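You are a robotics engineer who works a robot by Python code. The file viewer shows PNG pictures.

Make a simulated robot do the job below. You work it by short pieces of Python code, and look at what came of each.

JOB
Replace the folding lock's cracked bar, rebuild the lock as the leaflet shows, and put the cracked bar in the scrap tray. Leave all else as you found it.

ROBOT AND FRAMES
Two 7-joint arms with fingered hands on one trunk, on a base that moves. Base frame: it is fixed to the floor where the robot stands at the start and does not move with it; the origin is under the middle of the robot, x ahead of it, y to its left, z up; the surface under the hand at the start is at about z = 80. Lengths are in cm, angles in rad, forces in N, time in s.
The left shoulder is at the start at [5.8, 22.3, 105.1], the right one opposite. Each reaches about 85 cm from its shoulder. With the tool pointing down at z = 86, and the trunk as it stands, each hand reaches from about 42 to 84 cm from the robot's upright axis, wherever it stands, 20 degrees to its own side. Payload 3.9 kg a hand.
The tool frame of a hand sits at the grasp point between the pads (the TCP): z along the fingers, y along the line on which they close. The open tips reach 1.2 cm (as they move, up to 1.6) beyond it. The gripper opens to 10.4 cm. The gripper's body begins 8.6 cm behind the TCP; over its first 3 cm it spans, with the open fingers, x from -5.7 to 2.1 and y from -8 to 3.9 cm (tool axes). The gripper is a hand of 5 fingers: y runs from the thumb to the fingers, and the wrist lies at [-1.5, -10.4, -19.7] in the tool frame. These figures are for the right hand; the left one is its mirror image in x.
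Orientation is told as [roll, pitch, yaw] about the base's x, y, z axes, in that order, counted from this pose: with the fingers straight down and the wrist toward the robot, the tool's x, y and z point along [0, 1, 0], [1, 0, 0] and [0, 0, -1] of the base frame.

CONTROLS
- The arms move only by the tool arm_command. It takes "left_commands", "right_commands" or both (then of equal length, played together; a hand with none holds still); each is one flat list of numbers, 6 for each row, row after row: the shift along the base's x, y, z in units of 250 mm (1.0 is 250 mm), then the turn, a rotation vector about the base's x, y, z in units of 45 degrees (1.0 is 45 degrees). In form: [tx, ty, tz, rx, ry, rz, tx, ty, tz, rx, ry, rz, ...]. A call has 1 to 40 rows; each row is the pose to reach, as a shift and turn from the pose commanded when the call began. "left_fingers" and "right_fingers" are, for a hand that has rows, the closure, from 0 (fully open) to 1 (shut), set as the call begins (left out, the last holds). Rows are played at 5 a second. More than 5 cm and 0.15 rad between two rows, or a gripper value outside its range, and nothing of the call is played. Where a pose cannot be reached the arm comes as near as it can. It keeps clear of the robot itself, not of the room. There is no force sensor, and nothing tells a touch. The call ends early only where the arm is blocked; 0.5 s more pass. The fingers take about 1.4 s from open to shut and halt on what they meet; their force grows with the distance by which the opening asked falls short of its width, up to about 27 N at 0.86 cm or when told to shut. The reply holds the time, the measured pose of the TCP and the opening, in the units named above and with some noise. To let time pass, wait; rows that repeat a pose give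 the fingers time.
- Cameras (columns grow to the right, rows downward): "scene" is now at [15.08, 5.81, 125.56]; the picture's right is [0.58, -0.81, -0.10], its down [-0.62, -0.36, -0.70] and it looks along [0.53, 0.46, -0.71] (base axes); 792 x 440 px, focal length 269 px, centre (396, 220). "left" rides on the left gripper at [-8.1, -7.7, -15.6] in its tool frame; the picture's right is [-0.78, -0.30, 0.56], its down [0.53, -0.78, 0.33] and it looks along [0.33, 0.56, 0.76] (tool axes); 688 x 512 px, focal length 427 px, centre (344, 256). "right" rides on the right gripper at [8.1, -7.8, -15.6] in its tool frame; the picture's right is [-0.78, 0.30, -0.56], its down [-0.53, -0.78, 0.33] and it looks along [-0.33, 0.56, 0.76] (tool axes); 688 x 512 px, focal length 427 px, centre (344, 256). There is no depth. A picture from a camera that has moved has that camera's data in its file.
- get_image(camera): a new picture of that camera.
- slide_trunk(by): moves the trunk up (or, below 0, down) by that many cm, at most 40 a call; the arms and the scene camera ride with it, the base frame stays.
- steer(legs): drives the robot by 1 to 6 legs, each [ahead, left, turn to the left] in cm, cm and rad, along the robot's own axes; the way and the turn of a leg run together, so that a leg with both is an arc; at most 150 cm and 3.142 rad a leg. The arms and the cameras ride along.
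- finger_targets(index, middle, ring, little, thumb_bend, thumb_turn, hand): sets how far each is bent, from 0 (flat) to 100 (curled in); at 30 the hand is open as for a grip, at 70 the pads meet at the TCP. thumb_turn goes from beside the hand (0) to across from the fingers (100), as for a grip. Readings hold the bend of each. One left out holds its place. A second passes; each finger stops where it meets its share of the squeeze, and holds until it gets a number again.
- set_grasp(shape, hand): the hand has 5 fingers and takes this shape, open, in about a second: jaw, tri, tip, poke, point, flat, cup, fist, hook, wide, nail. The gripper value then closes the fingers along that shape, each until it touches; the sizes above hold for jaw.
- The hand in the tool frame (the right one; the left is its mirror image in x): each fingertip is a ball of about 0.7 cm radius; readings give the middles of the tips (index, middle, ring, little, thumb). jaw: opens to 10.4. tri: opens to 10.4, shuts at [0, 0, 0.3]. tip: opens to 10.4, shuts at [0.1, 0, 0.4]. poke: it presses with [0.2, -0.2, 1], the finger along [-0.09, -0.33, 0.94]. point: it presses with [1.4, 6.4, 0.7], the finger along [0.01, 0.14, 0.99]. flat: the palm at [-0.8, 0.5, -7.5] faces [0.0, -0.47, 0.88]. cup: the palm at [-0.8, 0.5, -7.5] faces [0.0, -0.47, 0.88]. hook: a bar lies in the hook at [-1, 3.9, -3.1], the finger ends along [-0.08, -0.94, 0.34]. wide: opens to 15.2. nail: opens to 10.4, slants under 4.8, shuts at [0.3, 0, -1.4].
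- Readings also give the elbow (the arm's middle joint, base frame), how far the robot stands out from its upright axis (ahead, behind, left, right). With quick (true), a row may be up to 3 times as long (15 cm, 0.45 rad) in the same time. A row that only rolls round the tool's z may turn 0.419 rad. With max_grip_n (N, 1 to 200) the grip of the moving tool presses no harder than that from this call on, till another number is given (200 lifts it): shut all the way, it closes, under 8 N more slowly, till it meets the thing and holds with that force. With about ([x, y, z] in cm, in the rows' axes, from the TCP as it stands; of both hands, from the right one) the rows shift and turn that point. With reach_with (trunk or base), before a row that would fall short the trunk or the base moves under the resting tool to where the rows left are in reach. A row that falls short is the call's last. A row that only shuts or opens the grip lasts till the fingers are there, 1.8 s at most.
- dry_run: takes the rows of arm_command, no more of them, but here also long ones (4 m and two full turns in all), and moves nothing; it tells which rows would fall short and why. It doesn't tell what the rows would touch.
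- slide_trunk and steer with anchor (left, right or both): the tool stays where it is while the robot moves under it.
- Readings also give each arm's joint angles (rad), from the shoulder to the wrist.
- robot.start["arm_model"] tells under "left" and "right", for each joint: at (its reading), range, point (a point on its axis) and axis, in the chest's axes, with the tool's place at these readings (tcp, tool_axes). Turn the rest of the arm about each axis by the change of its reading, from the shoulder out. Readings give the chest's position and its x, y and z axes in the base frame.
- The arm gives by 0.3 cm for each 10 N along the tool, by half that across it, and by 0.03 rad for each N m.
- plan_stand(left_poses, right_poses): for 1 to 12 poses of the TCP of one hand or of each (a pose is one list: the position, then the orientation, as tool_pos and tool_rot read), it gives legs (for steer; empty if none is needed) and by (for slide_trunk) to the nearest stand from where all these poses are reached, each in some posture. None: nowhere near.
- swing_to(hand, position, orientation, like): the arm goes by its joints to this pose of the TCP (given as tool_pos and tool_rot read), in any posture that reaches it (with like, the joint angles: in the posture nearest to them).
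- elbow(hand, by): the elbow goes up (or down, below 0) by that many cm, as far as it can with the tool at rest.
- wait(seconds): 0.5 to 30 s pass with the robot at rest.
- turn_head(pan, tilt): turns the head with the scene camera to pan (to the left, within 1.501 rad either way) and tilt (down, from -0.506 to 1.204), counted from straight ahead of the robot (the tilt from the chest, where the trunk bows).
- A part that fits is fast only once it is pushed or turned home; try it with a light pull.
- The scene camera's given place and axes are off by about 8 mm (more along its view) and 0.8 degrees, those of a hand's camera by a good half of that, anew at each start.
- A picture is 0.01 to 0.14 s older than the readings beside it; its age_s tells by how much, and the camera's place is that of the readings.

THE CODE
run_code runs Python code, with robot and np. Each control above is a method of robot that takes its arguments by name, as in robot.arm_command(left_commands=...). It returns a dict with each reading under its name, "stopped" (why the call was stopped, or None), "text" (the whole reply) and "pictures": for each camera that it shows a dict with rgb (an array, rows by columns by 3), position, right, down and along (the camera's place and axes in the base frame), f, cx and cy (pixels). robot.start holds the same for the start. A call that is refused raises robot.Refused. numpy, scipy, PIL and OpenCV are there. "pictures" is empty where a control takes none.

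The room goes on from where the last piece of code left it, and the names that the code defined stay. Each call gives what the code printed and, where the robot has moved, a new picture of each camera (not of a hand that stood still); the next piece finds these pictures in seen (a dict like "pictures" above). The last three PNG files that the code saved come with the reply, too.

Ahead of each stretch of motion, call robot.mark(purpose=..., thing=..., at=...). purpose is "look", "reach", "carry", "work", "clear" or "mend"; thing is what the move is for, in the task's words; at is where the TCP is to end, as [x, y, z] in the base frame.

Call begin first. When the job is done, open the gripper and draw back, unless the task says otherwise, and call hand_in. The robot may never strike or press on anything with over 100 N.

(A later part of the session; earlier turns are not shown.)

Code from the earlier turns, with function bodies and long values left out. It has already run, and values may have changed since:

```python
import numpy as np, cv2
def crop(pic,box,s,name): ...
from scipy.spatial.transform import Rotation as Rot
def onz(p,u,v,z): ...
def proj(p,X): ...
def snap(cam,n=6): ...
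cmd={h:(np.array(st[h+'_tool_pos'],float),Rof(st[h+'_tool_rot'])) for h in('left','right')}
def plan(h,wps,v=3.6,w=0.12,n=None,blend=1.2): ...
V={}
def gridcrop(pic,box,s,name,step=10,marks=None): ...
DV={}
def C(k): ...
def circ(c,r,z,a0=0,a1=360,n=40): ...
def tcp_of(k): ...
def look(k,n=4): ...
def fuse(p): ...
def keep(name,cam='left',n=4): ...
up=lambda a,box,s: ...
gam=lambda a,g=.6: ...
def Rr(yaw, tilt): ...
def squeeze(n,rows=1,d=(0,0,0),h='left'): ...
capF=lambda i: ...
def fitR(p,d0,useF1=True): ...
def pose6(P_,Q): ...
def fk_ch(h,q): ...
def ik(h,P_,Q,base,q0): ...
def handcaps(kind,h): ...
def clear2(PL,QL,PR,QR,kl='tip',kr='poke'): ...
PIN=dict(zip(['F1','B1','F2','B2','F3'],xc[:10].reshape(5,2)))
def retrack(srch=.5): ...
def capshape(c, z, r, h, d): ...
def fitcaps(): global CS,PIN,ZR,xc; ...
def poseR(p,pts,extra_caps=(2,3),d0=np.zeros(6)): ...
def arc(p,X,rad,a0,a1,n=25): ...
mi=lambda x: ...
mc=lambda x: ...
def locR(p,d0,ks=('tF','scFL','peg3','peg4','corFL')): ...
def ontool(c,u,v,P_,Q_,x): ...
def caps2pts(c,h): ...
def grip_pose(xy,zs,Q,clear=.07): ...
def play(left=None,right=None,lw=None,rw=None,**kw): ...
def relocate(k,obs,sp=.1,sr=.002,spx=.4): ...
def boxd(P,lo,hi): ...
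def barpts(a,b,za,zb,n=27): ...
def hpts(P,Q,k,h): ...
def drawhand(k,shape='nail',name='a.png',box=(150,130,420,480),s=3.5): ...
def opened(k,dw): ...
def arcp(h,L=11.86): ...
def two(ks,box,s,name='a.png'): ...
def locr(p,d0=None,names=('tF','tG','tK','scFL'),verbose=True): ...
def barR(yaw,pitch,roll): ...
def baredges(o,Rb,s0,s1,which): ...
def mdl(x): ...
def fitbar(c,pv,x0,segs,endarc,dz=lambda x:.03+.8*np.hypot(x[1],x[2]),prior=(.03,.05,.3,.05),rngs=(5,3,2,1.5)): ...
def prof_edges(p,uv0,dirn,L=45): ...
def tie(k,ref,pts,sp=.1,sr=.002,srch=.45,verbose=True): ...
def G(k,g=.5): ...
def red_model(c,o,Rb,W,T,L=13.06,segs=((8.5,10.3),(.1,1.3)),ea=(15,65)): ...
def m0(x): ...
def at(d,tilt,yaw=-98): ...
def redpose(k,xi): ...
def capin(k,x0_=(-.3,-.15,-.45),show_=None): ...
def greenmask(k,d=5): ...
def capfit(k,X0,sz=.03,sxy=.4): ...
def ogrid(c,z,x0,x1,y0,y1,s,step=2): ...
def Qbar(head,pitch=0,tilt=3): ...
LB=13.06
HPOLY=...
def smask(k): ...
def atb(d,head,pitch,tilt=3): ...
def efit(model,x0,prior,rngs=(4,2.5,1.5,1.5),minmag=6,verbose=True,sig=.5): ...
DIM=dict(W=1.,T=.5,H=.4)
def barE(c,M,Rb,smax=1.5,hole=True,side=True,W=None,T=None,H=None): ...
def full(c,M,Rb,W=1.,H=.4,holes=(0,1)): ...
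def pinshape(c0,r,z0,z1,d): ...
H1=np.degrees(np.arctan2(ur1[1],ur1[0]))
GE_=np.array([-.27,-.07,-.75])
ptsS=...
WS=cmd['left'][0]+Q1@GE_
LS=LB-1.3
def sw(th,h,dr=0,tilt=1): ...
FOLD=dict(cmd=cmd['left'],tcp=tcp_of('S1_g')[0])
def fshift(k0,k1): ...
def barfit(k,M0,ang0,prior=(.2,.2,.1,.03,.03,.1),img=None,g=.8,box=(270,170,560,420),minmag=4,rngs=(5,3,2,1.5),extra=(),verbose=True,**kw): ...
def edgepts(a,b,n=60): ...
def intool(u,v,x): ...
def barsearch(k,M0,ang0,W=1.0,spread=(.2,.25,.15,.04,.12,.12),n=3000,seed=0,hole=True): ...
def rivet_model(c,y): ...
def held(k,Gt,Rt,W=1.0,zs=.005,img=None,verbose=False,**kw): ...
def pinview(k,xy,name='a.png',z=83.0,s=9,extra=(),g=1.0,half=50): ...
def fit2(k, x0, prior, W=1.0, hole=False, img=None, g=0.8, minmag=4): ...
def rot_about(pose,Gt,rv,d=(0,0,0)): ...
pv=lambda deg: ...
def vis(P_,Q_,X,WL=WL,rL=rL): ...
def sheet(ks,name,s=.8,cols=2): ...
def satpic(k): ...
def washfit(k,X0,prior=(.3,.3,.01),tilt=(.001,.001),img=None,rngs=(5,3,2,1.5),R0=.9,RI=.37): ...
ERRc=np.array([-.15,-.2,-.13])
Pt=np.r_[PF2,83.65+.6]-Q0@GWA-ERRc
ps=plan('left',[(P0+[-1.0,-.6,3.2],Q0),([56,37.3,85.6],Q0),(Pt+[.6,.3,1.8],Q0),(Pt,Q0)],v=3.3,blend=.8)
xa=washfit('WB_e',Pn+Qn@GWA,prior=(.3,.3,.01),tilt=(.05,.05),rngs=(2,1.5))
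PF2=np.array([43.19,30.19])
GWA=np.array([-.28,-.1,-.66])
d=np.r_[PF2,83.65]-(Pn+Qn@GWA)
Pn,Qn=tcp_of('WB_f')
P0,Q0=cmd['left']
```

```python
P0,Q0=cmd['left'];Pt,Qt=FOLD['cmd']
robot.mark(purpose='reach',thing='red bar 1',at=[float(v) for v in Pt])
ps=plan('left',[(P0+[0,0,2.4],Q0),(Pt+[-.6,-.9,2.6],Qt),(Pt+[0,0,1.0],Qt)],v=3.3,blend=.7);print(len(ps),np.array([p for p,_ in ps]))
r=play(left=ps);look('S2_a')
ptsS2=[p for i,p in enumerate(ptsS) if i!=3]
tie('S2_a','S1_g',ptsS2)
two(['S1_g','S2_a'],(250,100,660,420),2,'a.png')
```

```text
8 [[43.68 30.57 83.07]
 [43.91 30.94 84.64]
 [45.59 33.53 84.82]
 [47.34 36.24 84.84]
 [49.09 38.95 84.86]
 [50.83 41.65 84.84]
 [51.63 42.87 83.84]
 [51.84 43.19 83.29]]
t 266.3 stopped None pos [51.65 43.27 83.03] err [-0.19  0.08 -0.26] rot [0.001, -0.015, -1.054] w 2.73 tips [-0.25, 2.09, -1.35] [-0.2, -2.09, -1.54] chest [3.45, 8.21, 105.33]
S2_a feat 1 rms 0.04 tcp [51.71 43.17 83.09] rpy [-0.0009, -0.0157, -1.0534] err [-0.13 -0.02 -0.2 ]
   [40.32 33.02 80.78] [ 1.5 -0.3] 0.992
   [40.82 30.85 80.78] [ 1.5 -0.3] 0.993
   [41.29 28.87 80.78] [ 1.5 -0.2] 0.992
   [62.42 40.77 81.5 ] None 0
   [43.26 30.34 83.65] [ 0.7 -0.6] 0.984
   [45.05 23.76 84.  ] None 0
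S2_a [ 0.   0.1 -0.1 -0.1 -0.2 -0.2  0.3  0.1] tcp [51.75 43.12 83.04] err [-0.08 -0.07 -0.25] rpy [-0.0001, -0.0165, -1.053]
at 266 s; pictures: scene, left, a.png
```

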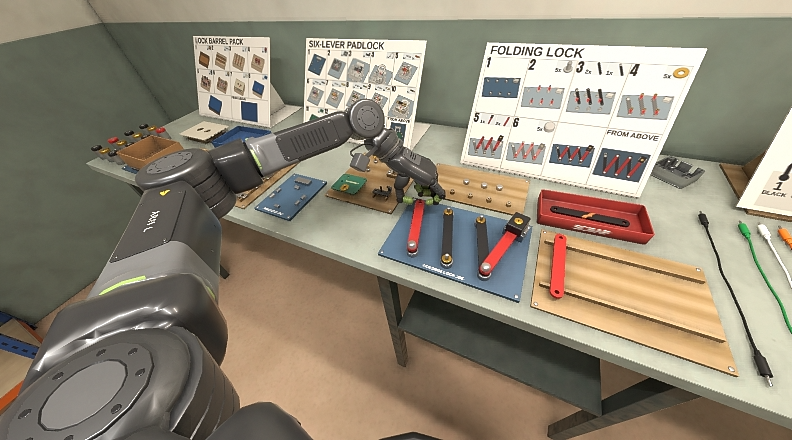

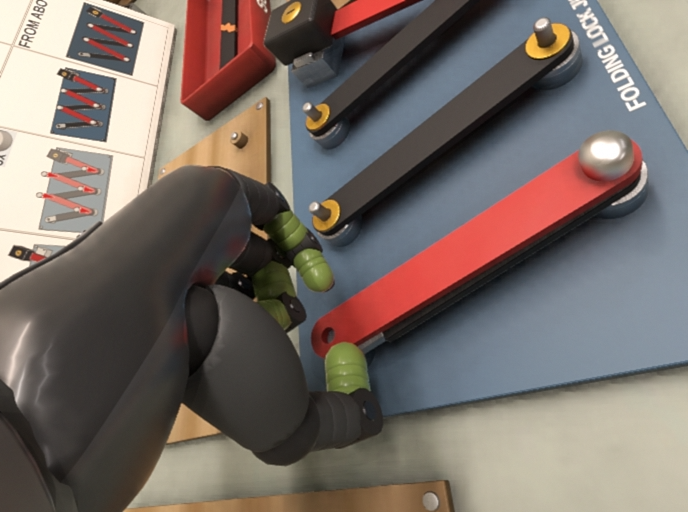

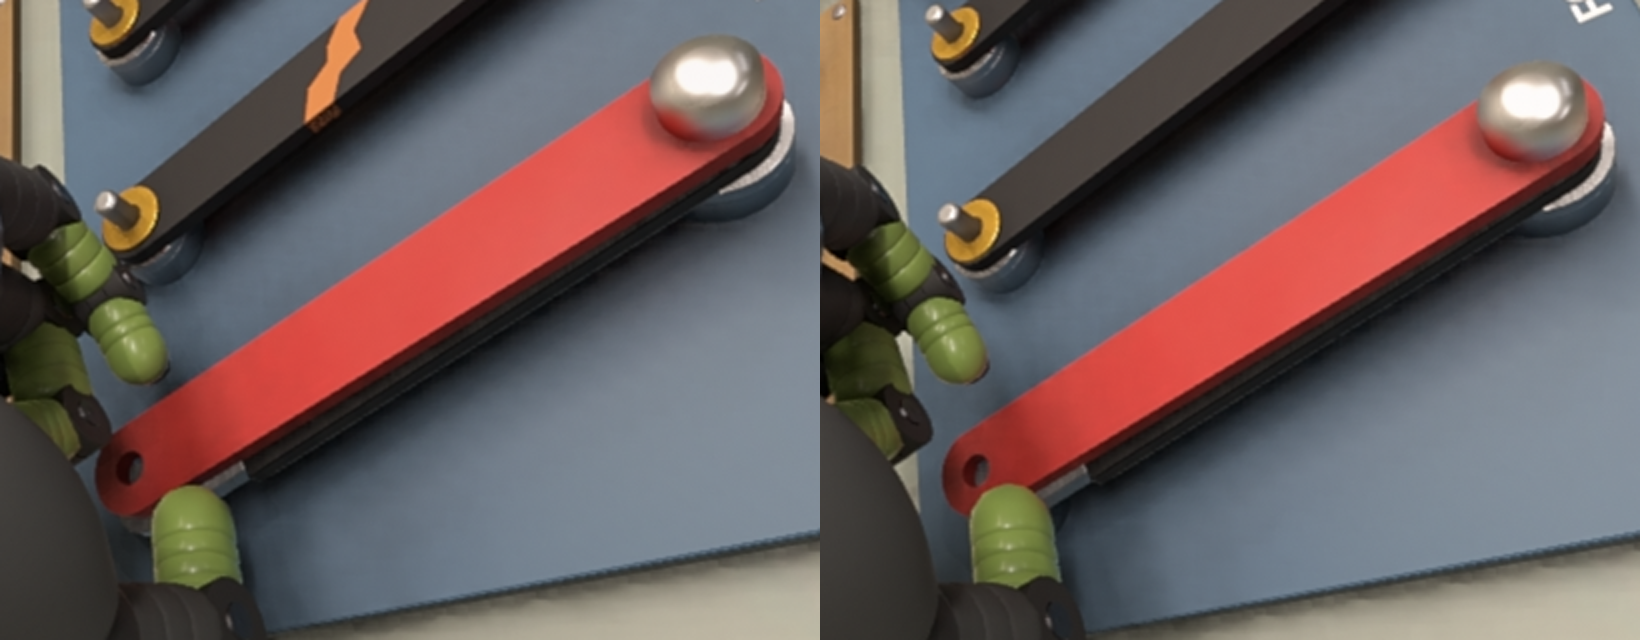

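```python
P0,Q0=cmd['left'];d=np.array([.02,-.05,-1.0])
r=play(left=[(P0+d*f,Q0) for f in (.45,.85,1)])
keep('S2_b');Pn,Qn=tie('S2_b','S2_a',ptsS2,verbose=False)
if 81.96<Pn[2]<82.16:
    r=play(left=[cmd['left']]*6,lw=0,max_grip_n=7)
    keep('S2_c');Pn,Qn=tie('S2_c','S2_a',ptsS2,verbose=False)
    two(['S1_c','S2_c'],(270,240,420,400),5,'a.png')
```

```text
t 267.2 stopped None pos [51.69 43.04 82.23] err [-0.17 -0.1  -0.06] rot [0.002, -0.013, -1.054] w 2.73 tips [-0.25, 2.09, -1.35] [-0.2, -2.09, -1.54] chest [3.45, 8.21, 105.33]
S2_b [ 0. -0. -0.  0.] tcp [51.76 43.02 82.19] err [-0.09 -0.12 -0.09] rpy [0.0009, -0.0124, -1.0533]
at 267 s; pictures: scene, left
```

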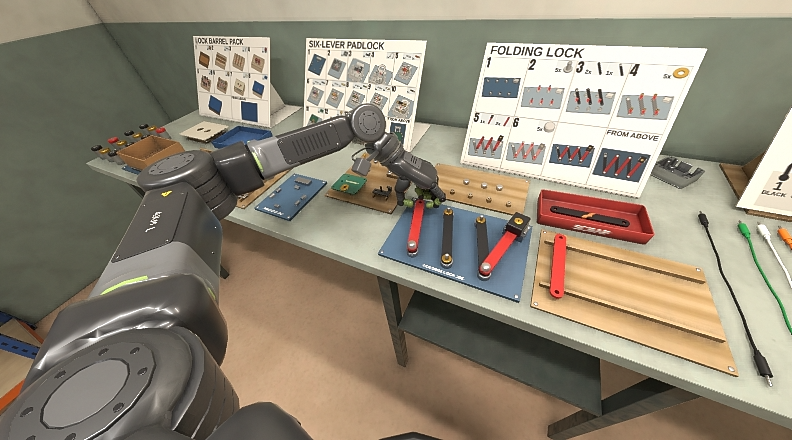

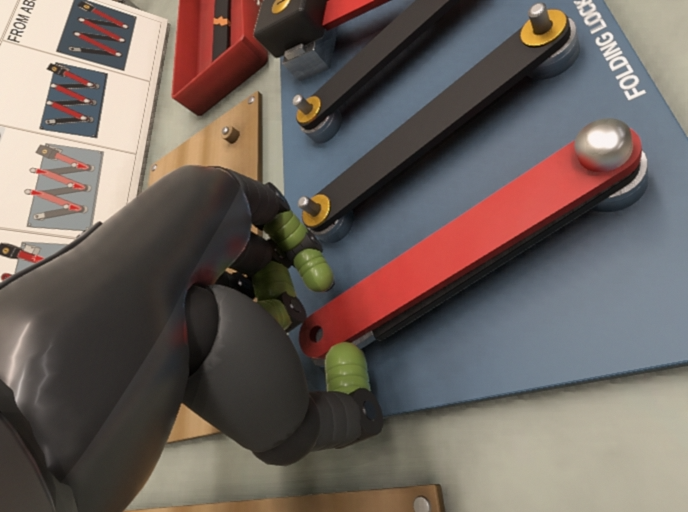

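```python
P0,Q0=cmd['left']
r=play(left=[(P0+[0,.02,-.14],Q0)]*6,lw=0,max_grip_n=7)
keep('S2_c');Pn,Qn=tie('S2_c','S2_a',ptsS2,verbose=False)
two(['S1_c','S2_c'],(270,240,420,400),5,'a.png')
def redfit(k,X0,head,zF=82.89,prior=(.2,.2,.15,.02,.02,.05),img=None,W=1.0):
    # X0: centre (mid thickness) of the hole next to the fingers; the bar runs from it toward -head ; x=[xyz, head, zF, roll]
    c=G(k,.8);c['_hm']=greenmask(k,7);g=V[k]['rgb'].astype(float)
    def mod(x):
        Rb=barR(x[3],np.arcsin((x[2]-x[4])/LB),x[5]);o=x[:3]+Rb[:,2]*.25
        E=baredges(o,Rb,-LB+1.6,-.2,[(W,0),(-W,0),(W,-.5)]);E.append(o+circ((0,0),W,0,-60,85,24)@Rb.T);E.append(o+circ((0,0),DIM['H'],0,0,350,24)@Rb.T)
        return [(c,proj(c,e)) for e in E]
    x=efit(mod,np.r_[X0,head,zF,0],prior,rngs=(4,2.5,1.5),minmag=4)
    P_,Q_=tcp_of(k);print('   hole',x[:3],'head',round(np.degrees(x[3]),2),'tool',Q_.T@(x[:3]-P_),'F end',x[:2]-LB*np.array([np.cos(x[3]),np.sin(x[3])]))
    if img:gridcrop(c,(280,110,660,390),3.2,img,step=50,marks=[(m[1],(0,255,0)) for m in mod(x)])
    return x
a=np.radians(H1+30.7)
xr=redfit('S2_c',np.r_[PIN['F1']+LB*np.array([np.cos(a),np.sin(a)]),82.89],a,img='b.png')
```

```text
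t 268.8 stopped None pos [51.78 43.1  82.15] err [-0.08 -0.06  0.  ] rot [0.002, -0.013, -1.054] w 1.54 tips [-0.36, 1.38, -1.39] [-0.3, -1.57, -1.58] chest [3.43, 8.2, 105.33]
S2_c [-0. -0. -0.  0.] tcp [51.88 43.13 82.08] err [ 0.02 -0.03 -0.07] rpy [0.0018, -0.0134, -1.0526]
fit [52.642, 43.577, 82.9, 0.518, 82.898, -0.031] sd [0.05, 0.011, 0.058, 0.003, 0.02, 0.007] n 115 mad 0.13
   hole [52.64 43.58 82.9 ] head 29.7 tool [ 0.89 -0.   -0.82] F end [41.3  37.11]
at 269 s; pictures: scene, left, a.png, b.png
```

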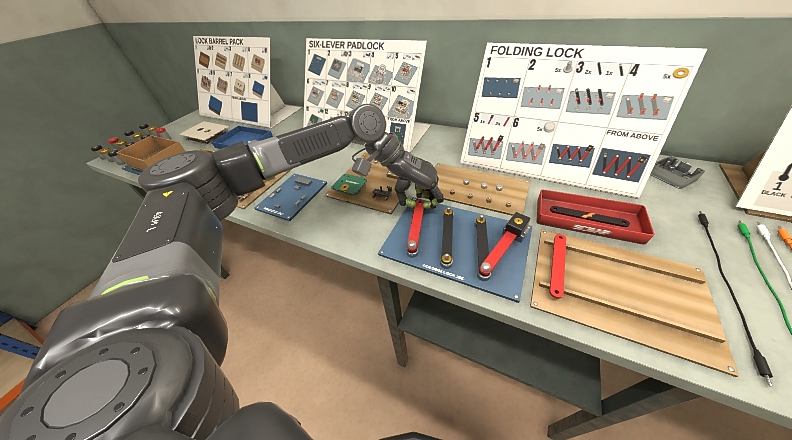

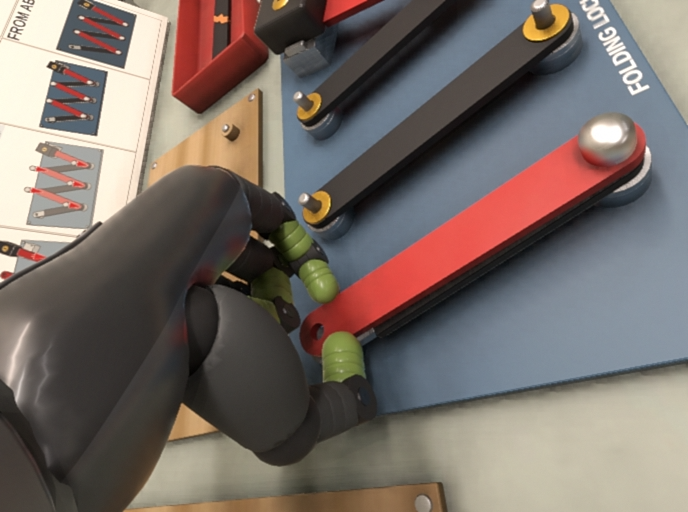

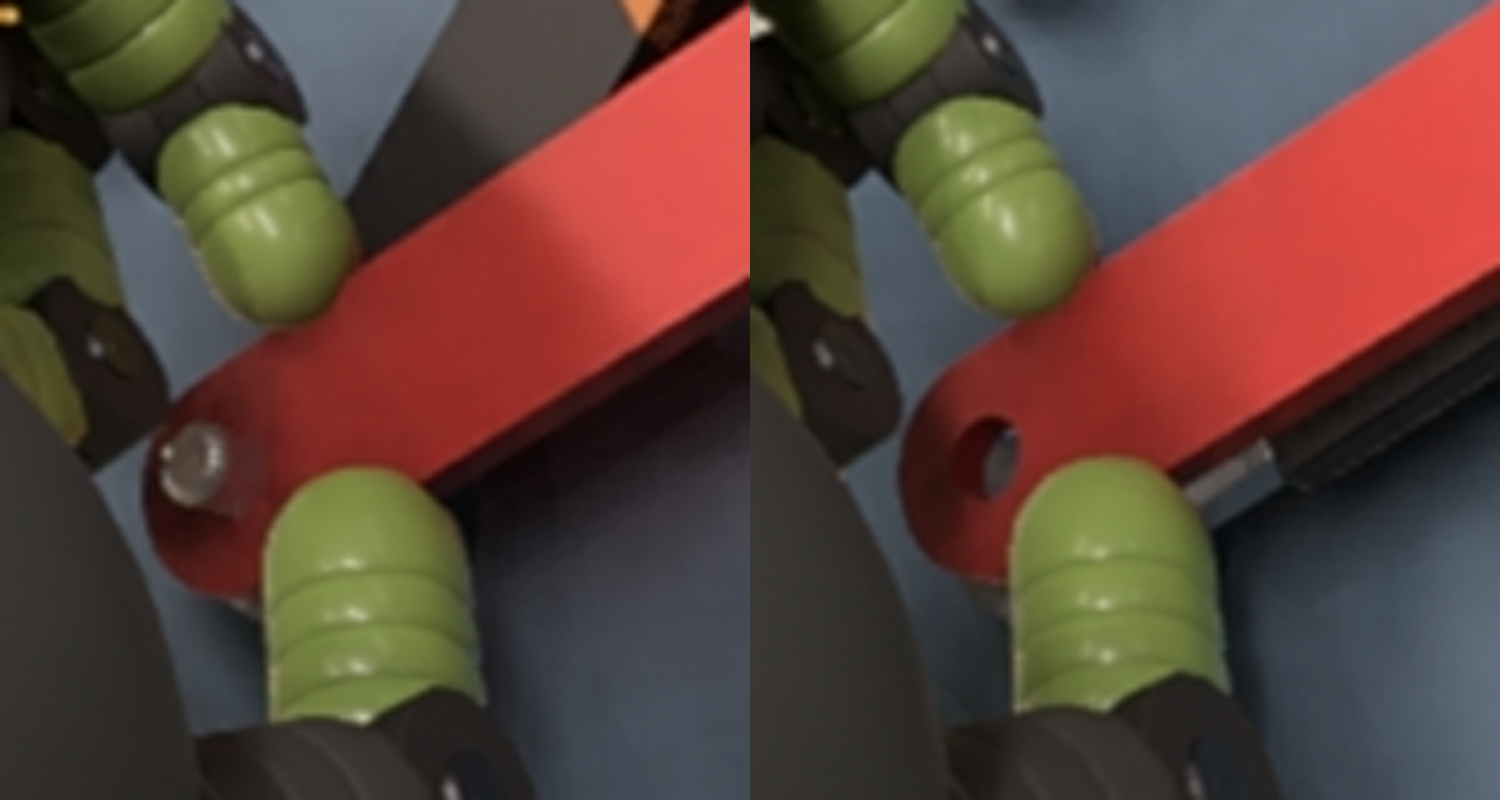

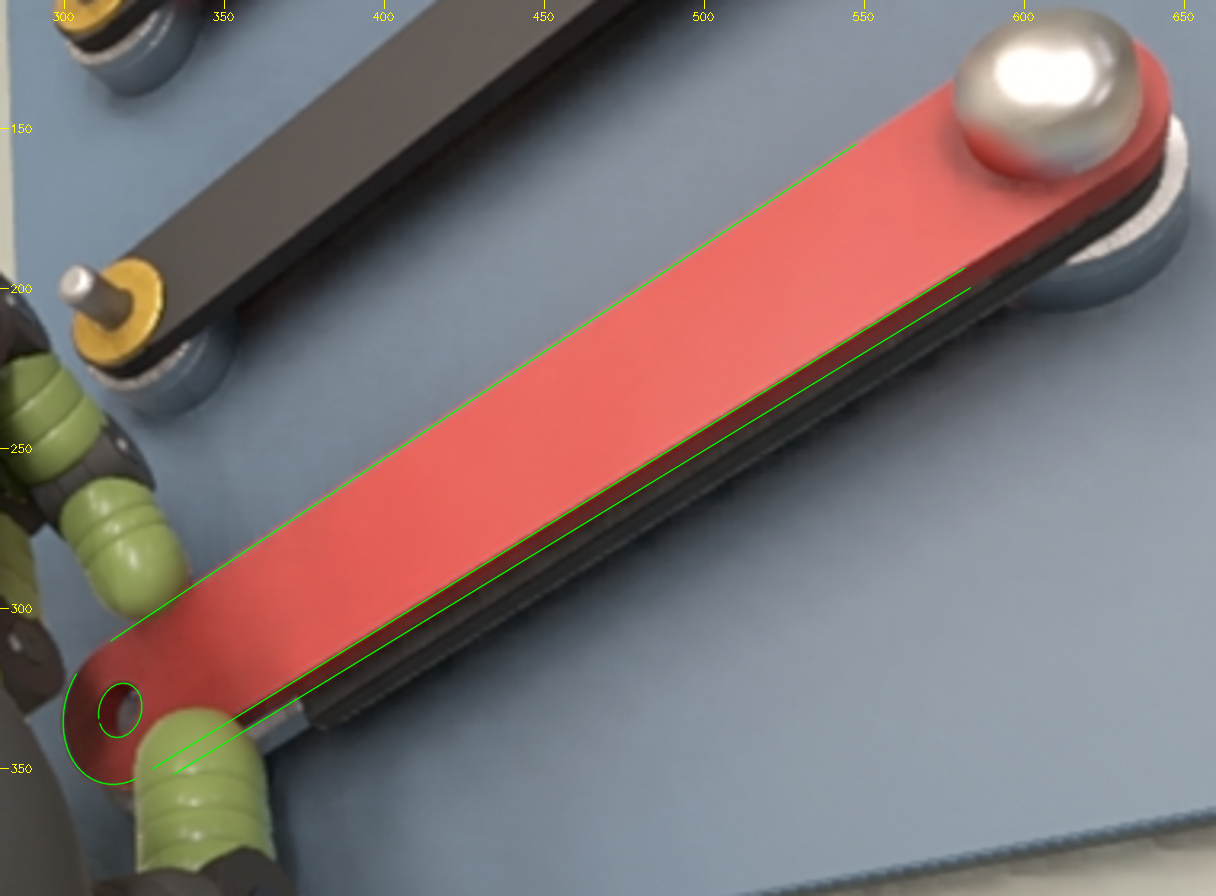

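```python
PS0=cmd['left'];GH=np.array([.89,0,-.82]);GG=np.array([-.3,0,-.82])
F1c=np.r_[41.30,37.12,0]+(PS0[0]-Pn)*[1,1,0]   # pivot in command space
HD0=29.7
def sw2(head,h,dr=0,off=(0,0,0)):
    P0,Q0=PS0;W0=P0+Q0@GG;v=W0-F1c;v[2]=0;L=np.linalg.norm(v)
    Rz=Rot.from_rotvec([0,0,np.radians(head-HD0)]).as_matrix()
    rad=np.sqrt(L*L-h*h)-.6*h/L+dr
    W=F1c+Rz@v/L*rad;W[2]=W0[2]+h;Q=Rz@Q0;return (W-Q@GG+np.array(off),Q)
robot.mark(purpose='work',thing='red bar 1',at=[53.45,36.9,82.1])
ps=[sw2(*a) for a in [(29.7,.25),(29,.55),(26,.75),(21.5,.9),(17,1.05),(13,1.2),(10,1.3),(8.5,1.35)]]
r=play(left=ps)
look('S2_d');Pn,Qn=tie('S2_d','S1_e',ptsS2)
xr=redfit('S2_d',Pn+Qn@GH,np.radians(8.5),zF=82.98,prior=(.2,.2,.15,.02,.05,.05),img='b.png')
```

```text
t 271.0 stopped None pos [53.   38.88 83.48] err [-0.17 -0.02 -0.02] rot [-0.005, -0.014, -1.423] w 1.31 tips [-0.25, 1.38, -1.31] [-0.26, -1.64, -1.55] chest [3.39, 8.11, 105.73]
S2_d feat 0 rms 0 tcp [53.06 38.88 83.48] rpy [-0.0052, -0.0133, -1.4236] err [-0.11 -0.02 -0.01]
   [40.32 33.02 80.78] [ 0.7 -0.9] 0.991
   [40.82 30.85 80.78] [ 0.6 -0.9] 0.994
   [41.29 28.87 80.78] [ 0.5 -0.8] 0.993
   [62.42 40.77 81.5 ] None 0
   [43.26 30.34 83.65] [-0.4 -0.7] 0.983
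   [45.05 23.76 84.  ] None 0
S2_d [-0.   0.2 -0.1  0.1 -0.2 -0.1  0.4 -0.1] tcp [53.07 38.84 83.41] err [-0.1  -0.07 -0.08] rpy [-0.0031, -0.0141, -1.4236]
fit [54.002, 39.004, 84.135, 0.148, 82.968, -0.032] sd [0.044, 0.029, 0.061, 0.003, 0.044, 0.008] n 114 mad 0.14
   hole [54.   39.   84.14] head 8.51 tool [ 0.95 -0.02 -0.73] F end [41.09 37.07]
at 271 s; pictures: scene, left, b.png
```

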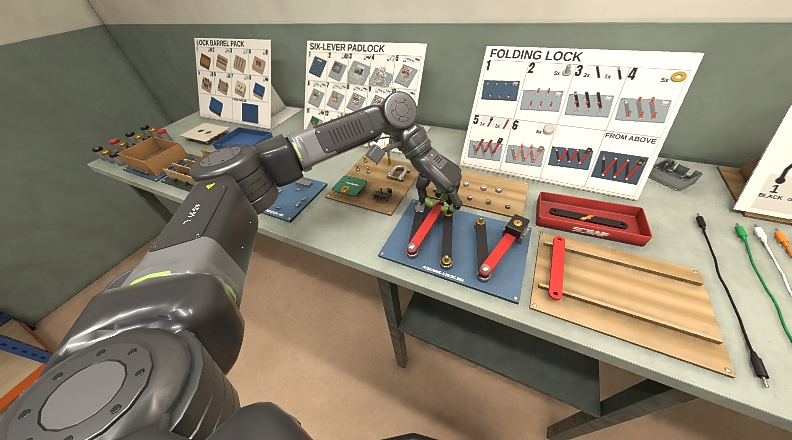

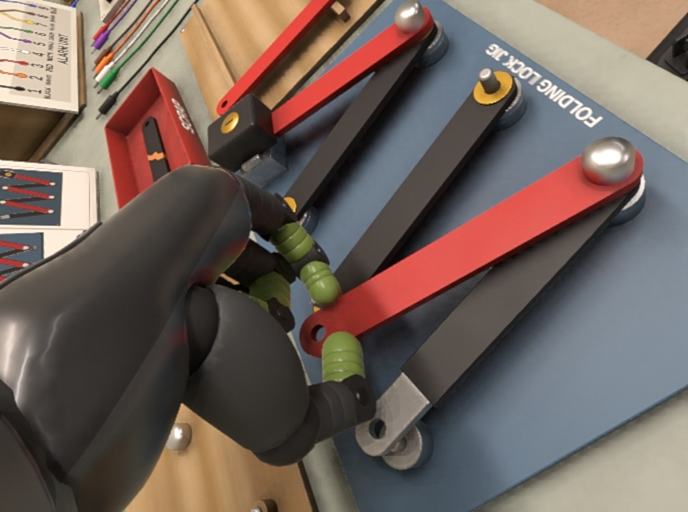

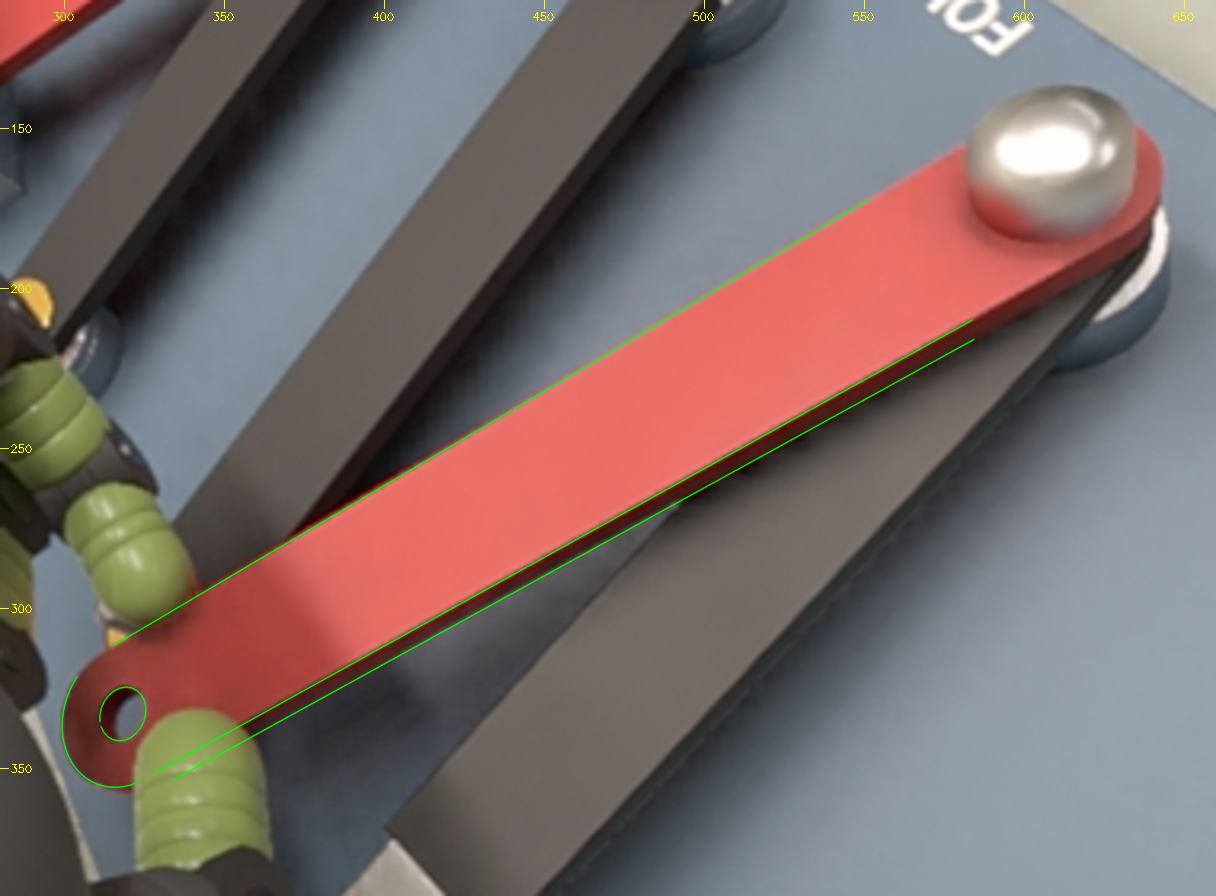

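```python
c=C('S2_d')
EP=np.array([52.45,43.85])
gridcrop(G('S2_d',.7),(340,360,460,490),7,'a.png',marks=[(proj(c,circ(EP,.37,82.51)),(0,255,255)),(proj(c,circ(EP,1.2,81.85)),(0,255,0))])
c1=C('S1_c');gridcrop(G('S1_c',.7),(340,400,460,512),7,'b.png',marks=[(proj(c1,circ(EP,.37,82.51)),(0,255,255)),(proj(c1,circ(EP,1.2,81.85)),(0,255,0))])
for z in (82.6,83,83.3,83.6):
    X=onz(c,377.5,429.5,z);print(z,X,np.linalg.norm(X[:2]-[41.2,37.1]),np.degrees(np.arctan2(X[1]-37.1,X[0]-41.2)))
s=snap('scene',10);crop(s,(385,180,485,280),9,'c.png')
```

```text
82.6 [53.03 43.24 82.6 ] 13.330144491020599 27.428819766693387
83 [52.81 43.31 83.  ] 13.16500319693063 28.12861685348299
83.3 [52.64 43.36 83.3 ] 13.042464515188268 28.665035830345758
83.6 [52.48 43.41 83.6 ] 12.921090658933796 29.211581138598472
at 271 s; pictures: a.png, b.png, c.png
```

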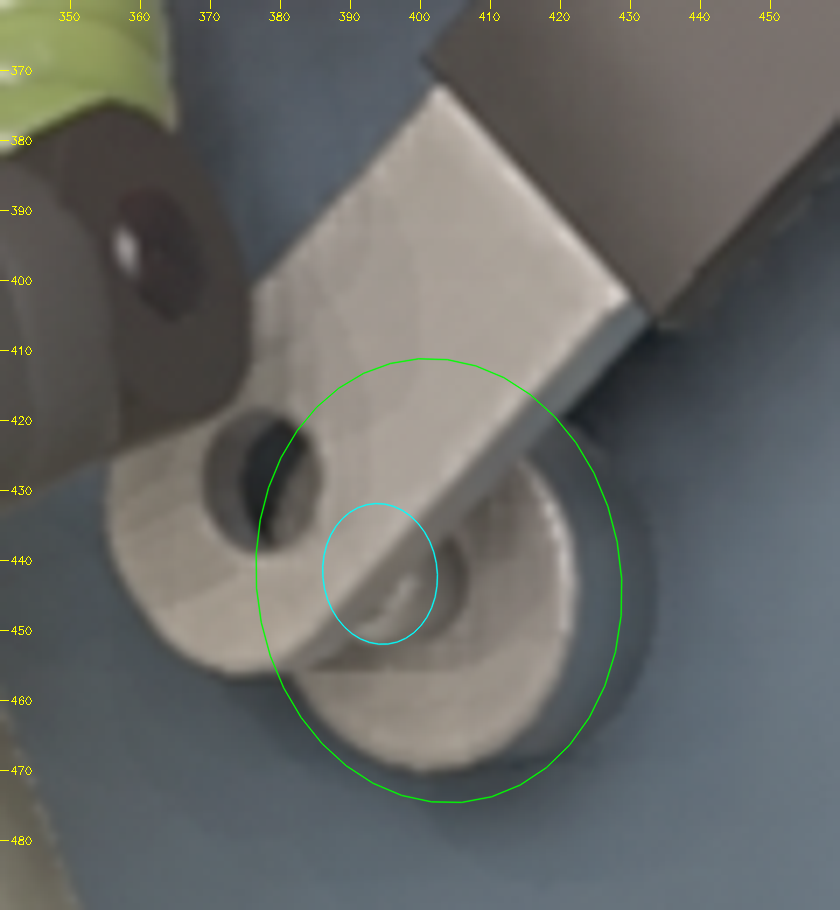

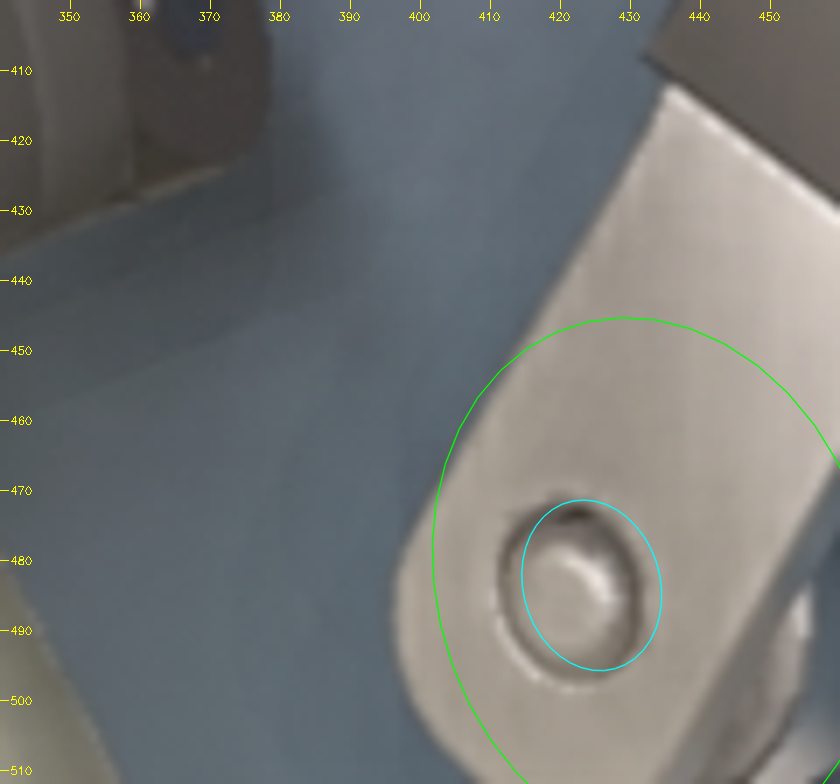

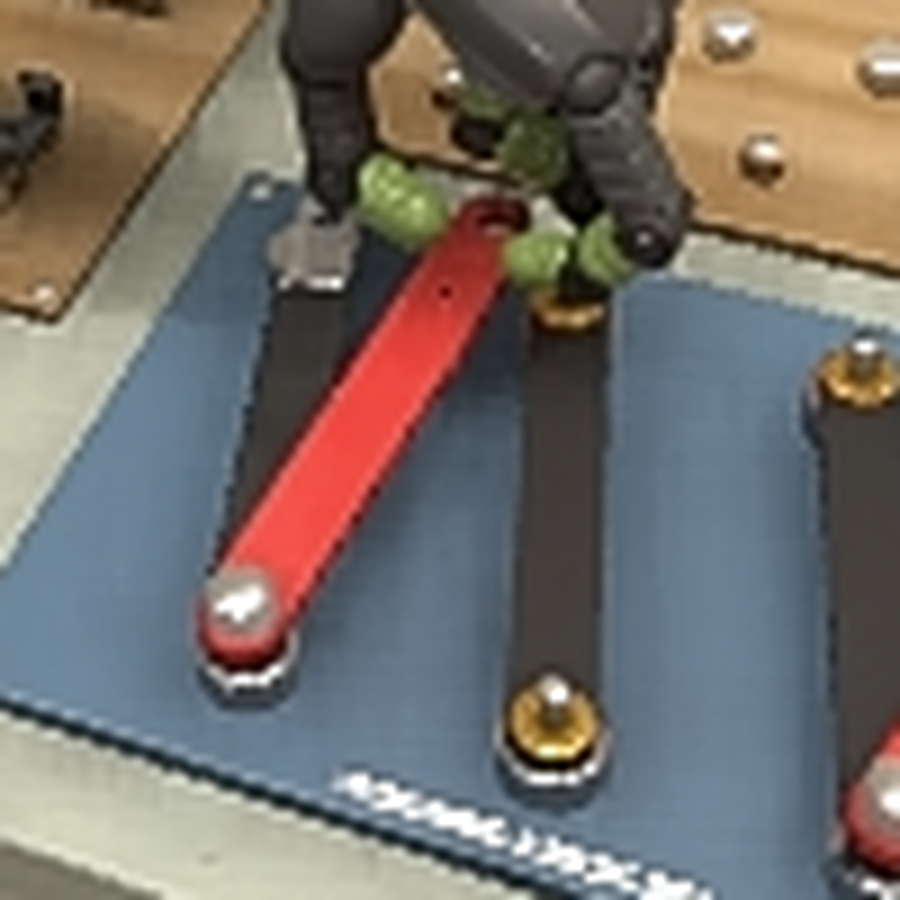

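```python
def b1E(c,x,d,smin=-8.0):
    # x: hole xyz (top face), head, z of the top at F end, roll ; d: Wb, Ws, step position, hole r, top drop of the steel
    Rb=barR(x[3],np.arcsin((x[2]-x[4])/LB),x[5]);o=x[:3];T=lambda p:o+np.array(p)@Rb.T
    s1=np.linspace(smin,-d[2]-.15,26);s2=np.linspace(-d[2]+.2,0,10);w=np.linspace(-.7,.7,8)
    E=[T(np.c_[s1,0*s1+d[0],0*s1]),T(np.c_[s1[8:],0*s1[8:]-d[0],0*s1[8:]]),T(np.c_[s2,0*s2+d[1],0*s2]),T(np.c_[s2,0*s2-d[1],0*s2]),T(np.c_[0*w-d[2],w,0*w]),T(circ((0,0),d[1],0,-85,85,20)),T(circ((0,0),d[3],0,0,350,20))]
    return [(c,proj(c,e)) for e in E]
def b1fit(k,x0,d0,px,pd,img=None,hp=True):
    c=G(k,.7);m=greenmask(k,7);cv2.fillPoly(m,[HPOLY],1);cv2.circle(m,(352,398),28,1,-1);cv2.circle(m,(330,415),28,1,-1)
    g=V[k]['rgb'].astype(float);m|=cv2.dilate((g[...,0]>g[...,1]*1.9).astype(np.uint8),np.ones((9,9)));c['_hm']=m
    x=efit(lambda x:b1E(c,x[:6],x[6:]),np.r_[x0,d0],np.r_[px,pd],rngs=(4,2.5,1.5,1.5),minmag=3)
    print('   hole',x[:3],'head',round(np.degrees(x[3]),2),'F',x[:2]-LB*np.array([np.cos(x[3]),np.sin(x[3])]))
    if img:gridcrop(c,(330,230,630,512),4,img,step=50,marks=[(m_[1],(0,255,0)) for m_ in b1E(c,x[:6],x[6:])])
    return x
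print(onz(C('S1_c'),421.5,485,82.51),onz(C('S1_c'),436,412,82.51))
y1=b1fit('S1_c',[52.5,43.9,82.51,np.radians(31),82.51,0],[1,.85,2.5,.38],[.2,.2,.002,.02,.002,.002],[.1,.1,.3,.05],img='b.png')
y1b=b1fit('S1_b',y1[:6],y1[6:],[.2,.2,.002,.02,.002,.002],[.1,.1,.3,.05])
y2=b1fit('S2_d',[52.64,43.36,83.3,np.radians(28.7),82.6,0],y1[6:],[.2,.2,.3,.02,.04,.05],[.002]*4,img='a.png')
```

```text
[52.57 43.86 82.51] [51.   41.97 82.51]
fit [52.572, 43.835, 82.51, 0.541, 82.51, -0.0, 0.994, 0.79, 2.308, 0.393] sd [0.006, 0.004, 0.002, 0.001, 0.002, 0.002, 0.003, 0.004, 0.009, 0.004] n 98 mad 0.16
   hole [52.57 43.84 82.51] head 30.97 F [41.37 37.11]
fit [52.567, 43.833, 82.51, 0.541, 82.51, -0.0, 0.994, 0.79, 2.312, 0.392] sd [0.005, 0.004, 0.002, 0.001, 0.002, 0.002, 0.003, 0.004, 0.008, 0.004] n 98 mad 0.15
   hole [52.57 43.83 82.51] head 30.98 F [41.37 37.11]
fit [52.346, 43.531, 84.112, 0.52, 82.599, 0.105, 0.994, 0.79, 2.308, 0.393] sd [0.027, 0.013, 0.061, 0.002, 0.04, 0.008, 0.002, 0.002, 0.002, 0.002] n 74 mad 0.14
   hole [52.35 43.53 84.11] head 29.77 F [41.01 37.05]
at 271 s; pictures: b.png, a.png
```

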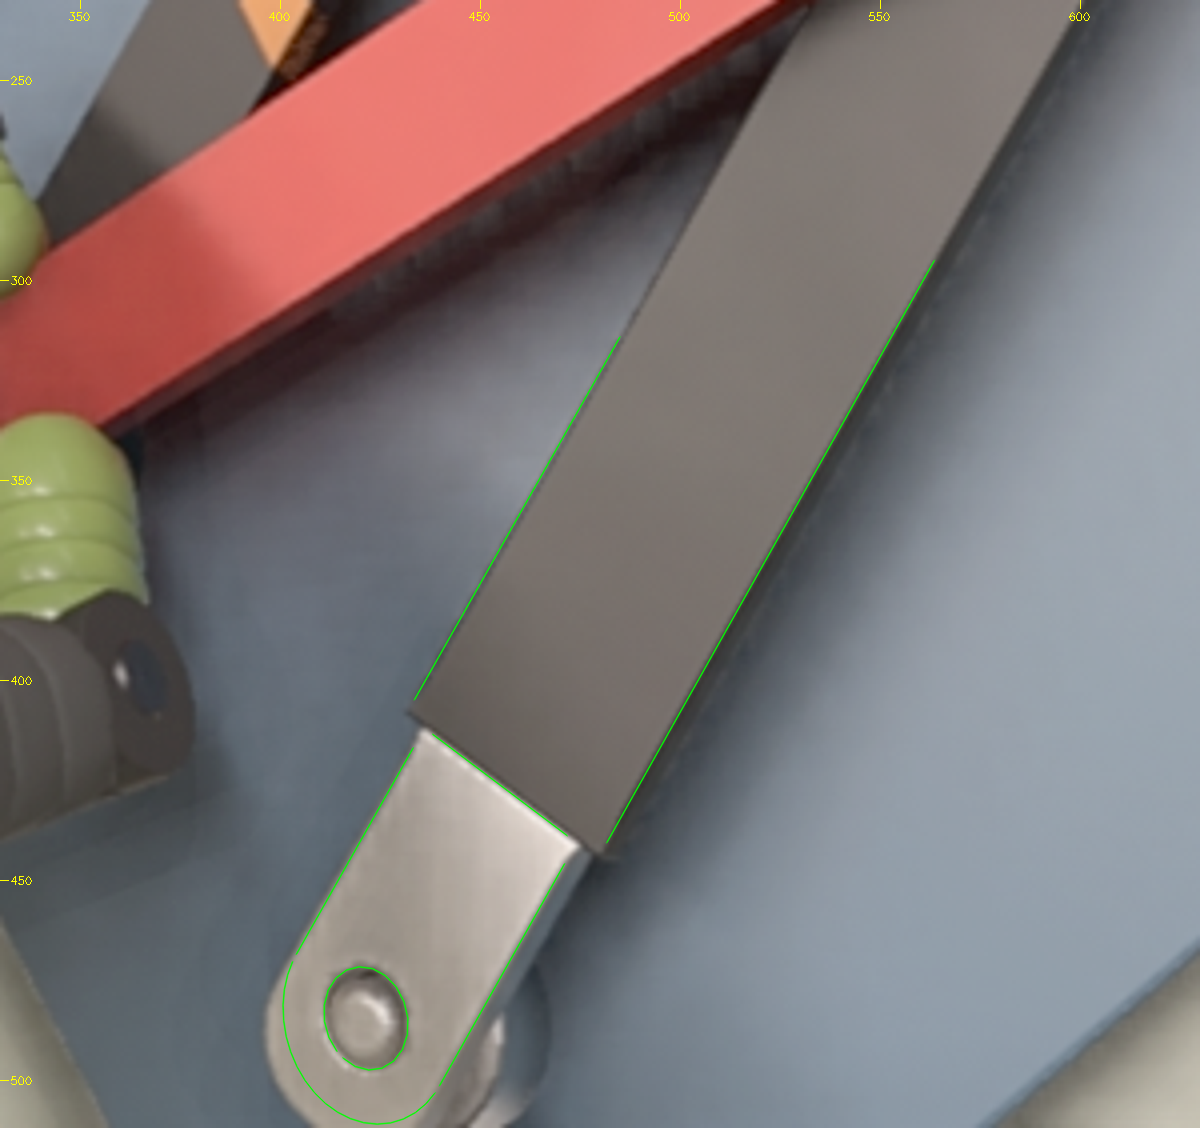

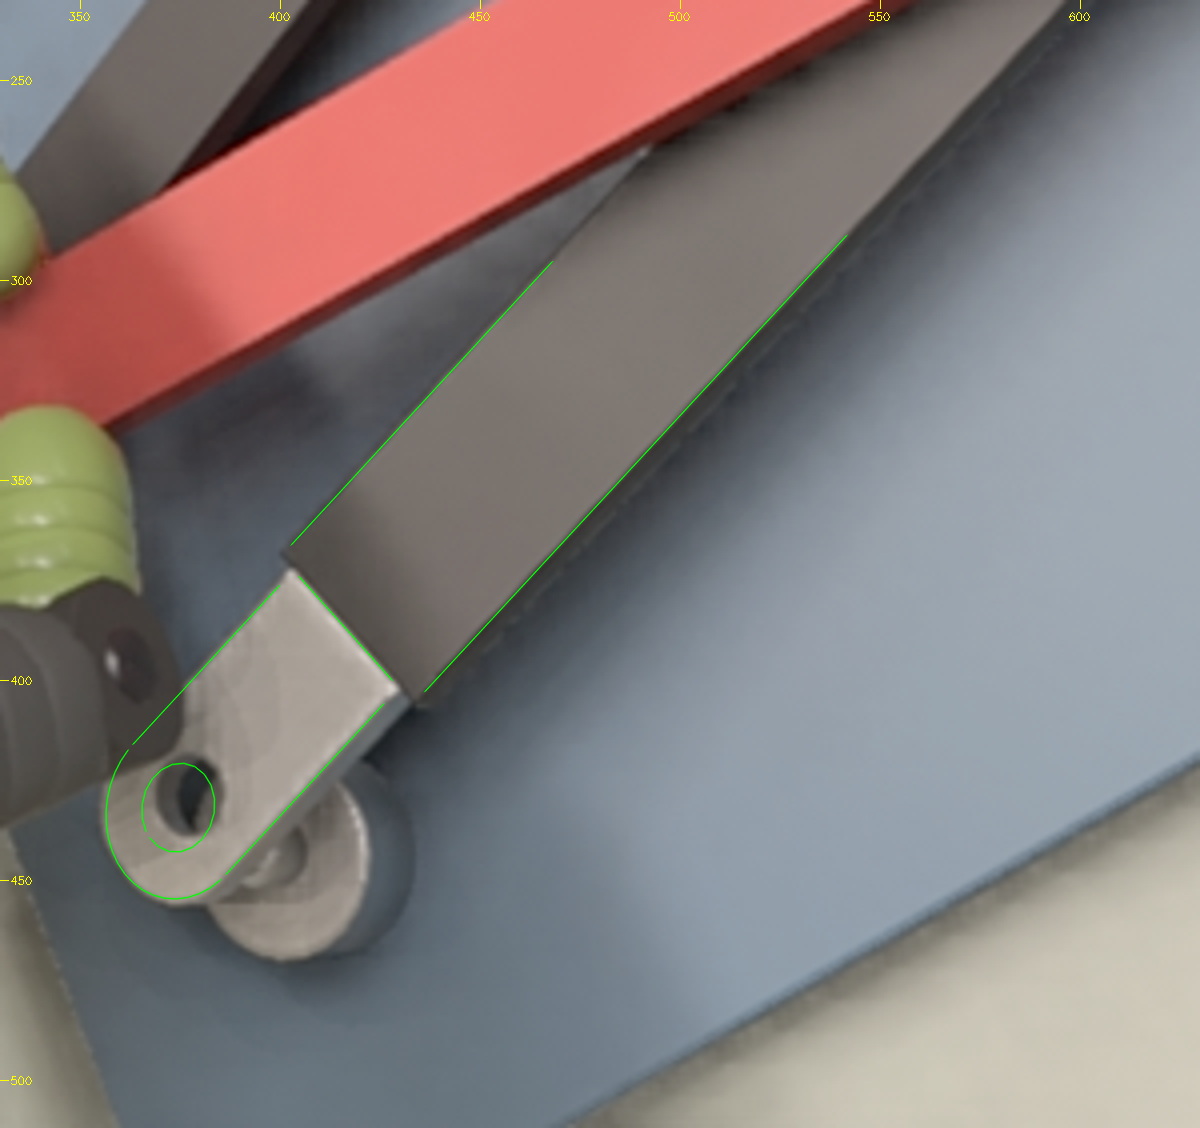

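```python
def b1E(c,x,d,smin=-9.5):
    Rb=barR(x[3],np.arcsin((x[2]-x[4])/LB),x[5]);o=x[:3];T=lambda p:o+np.array(p)@Rb.T
    s1=np.linspace(smin,-d[2]-.15,34);s2=np.linspace(-d[2]+.2,0,10);w=np.linspace(-.7,.7,8)
    E=[T(np.c_[s1,0*s1+d[0],0*s1]),T(np.c_[s1[12:],0*s1[12:]-d[0],0*s1[12:]]),T(np.c_[s2,0*s2+d[1],0*s2]),T(np.c_[s2,0*s2-d[1],0*s2]),T(np.c_[0*w-d[2],w,0*w]),T(circ((d[4],0),d[1],0,-85,85,20)),T(circ((0,0),d[3],0,0,350,20))]
    return [(c,proj(c,e)) for e in E]
y1=b1fit('S1_c',[52.57,43.85,82.51,np.radians(31),82.51,0],[1,.8,2.3,.39,.2],[.2,.2,.002,.02,.002,.002],[.1,.1,.3,.05,.1],img='b.png')
for z0 in (83.2,83.6):
    X=onz(C('S2_d'),377.5,429,z0)
    y2=b1fit('S2_d',np.r_[X,np.arctan2(X[1]-37.08,X[0]-41.17),82.6,0],y1[6:],[.2,.2,.3,.02,.04,.05],[.002]*5,img='a.png')
```

```text
fit [52.571, 43.831, 82.51, 0.54, 82.51, -0.0, 0.995, 0.79, 2.305, 0.393, 0.261] sd [0.006, 0.004, 0.002, 0.001, 0.002, 0.002, 0.003, 0.004, 0.009, 0.005, 0.016] n 111 mad 0.15
   hole [52.57 43.83 82.51] head 30.92 F [41.37 37.12]
fit [52.692, 43.312, 83.204, 0.493, 82.592, 0.029, 0.994, 0.791, 2.305, 0.393, 0.261] sd [0.025, 0.011, 0.055, 0.002, 0.04, 0.01, 0.002, 0.002, 0.002, 0.002, 0.002] n 87 mad 0.14
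   hole [52.69 43.31 83.2 ] head 28.27 F [41.19 37.13]
fit [52.675, 43.321, 83.245, 0.494, 82.593, 0.033, 0.994, 0.791, 2.305, 0.393, 0.261] sd [0.027, 0.013, 0.06, 0.002, 0.04, 0.01, 0.002, 0.002, 0.002, 0.002, 0.002] n 87 mad 0.15
   hole [52.68 43.32 83.25] head 28.33 F [41.18 37.12]
at 271 s; pictures: b.png, a.png
```

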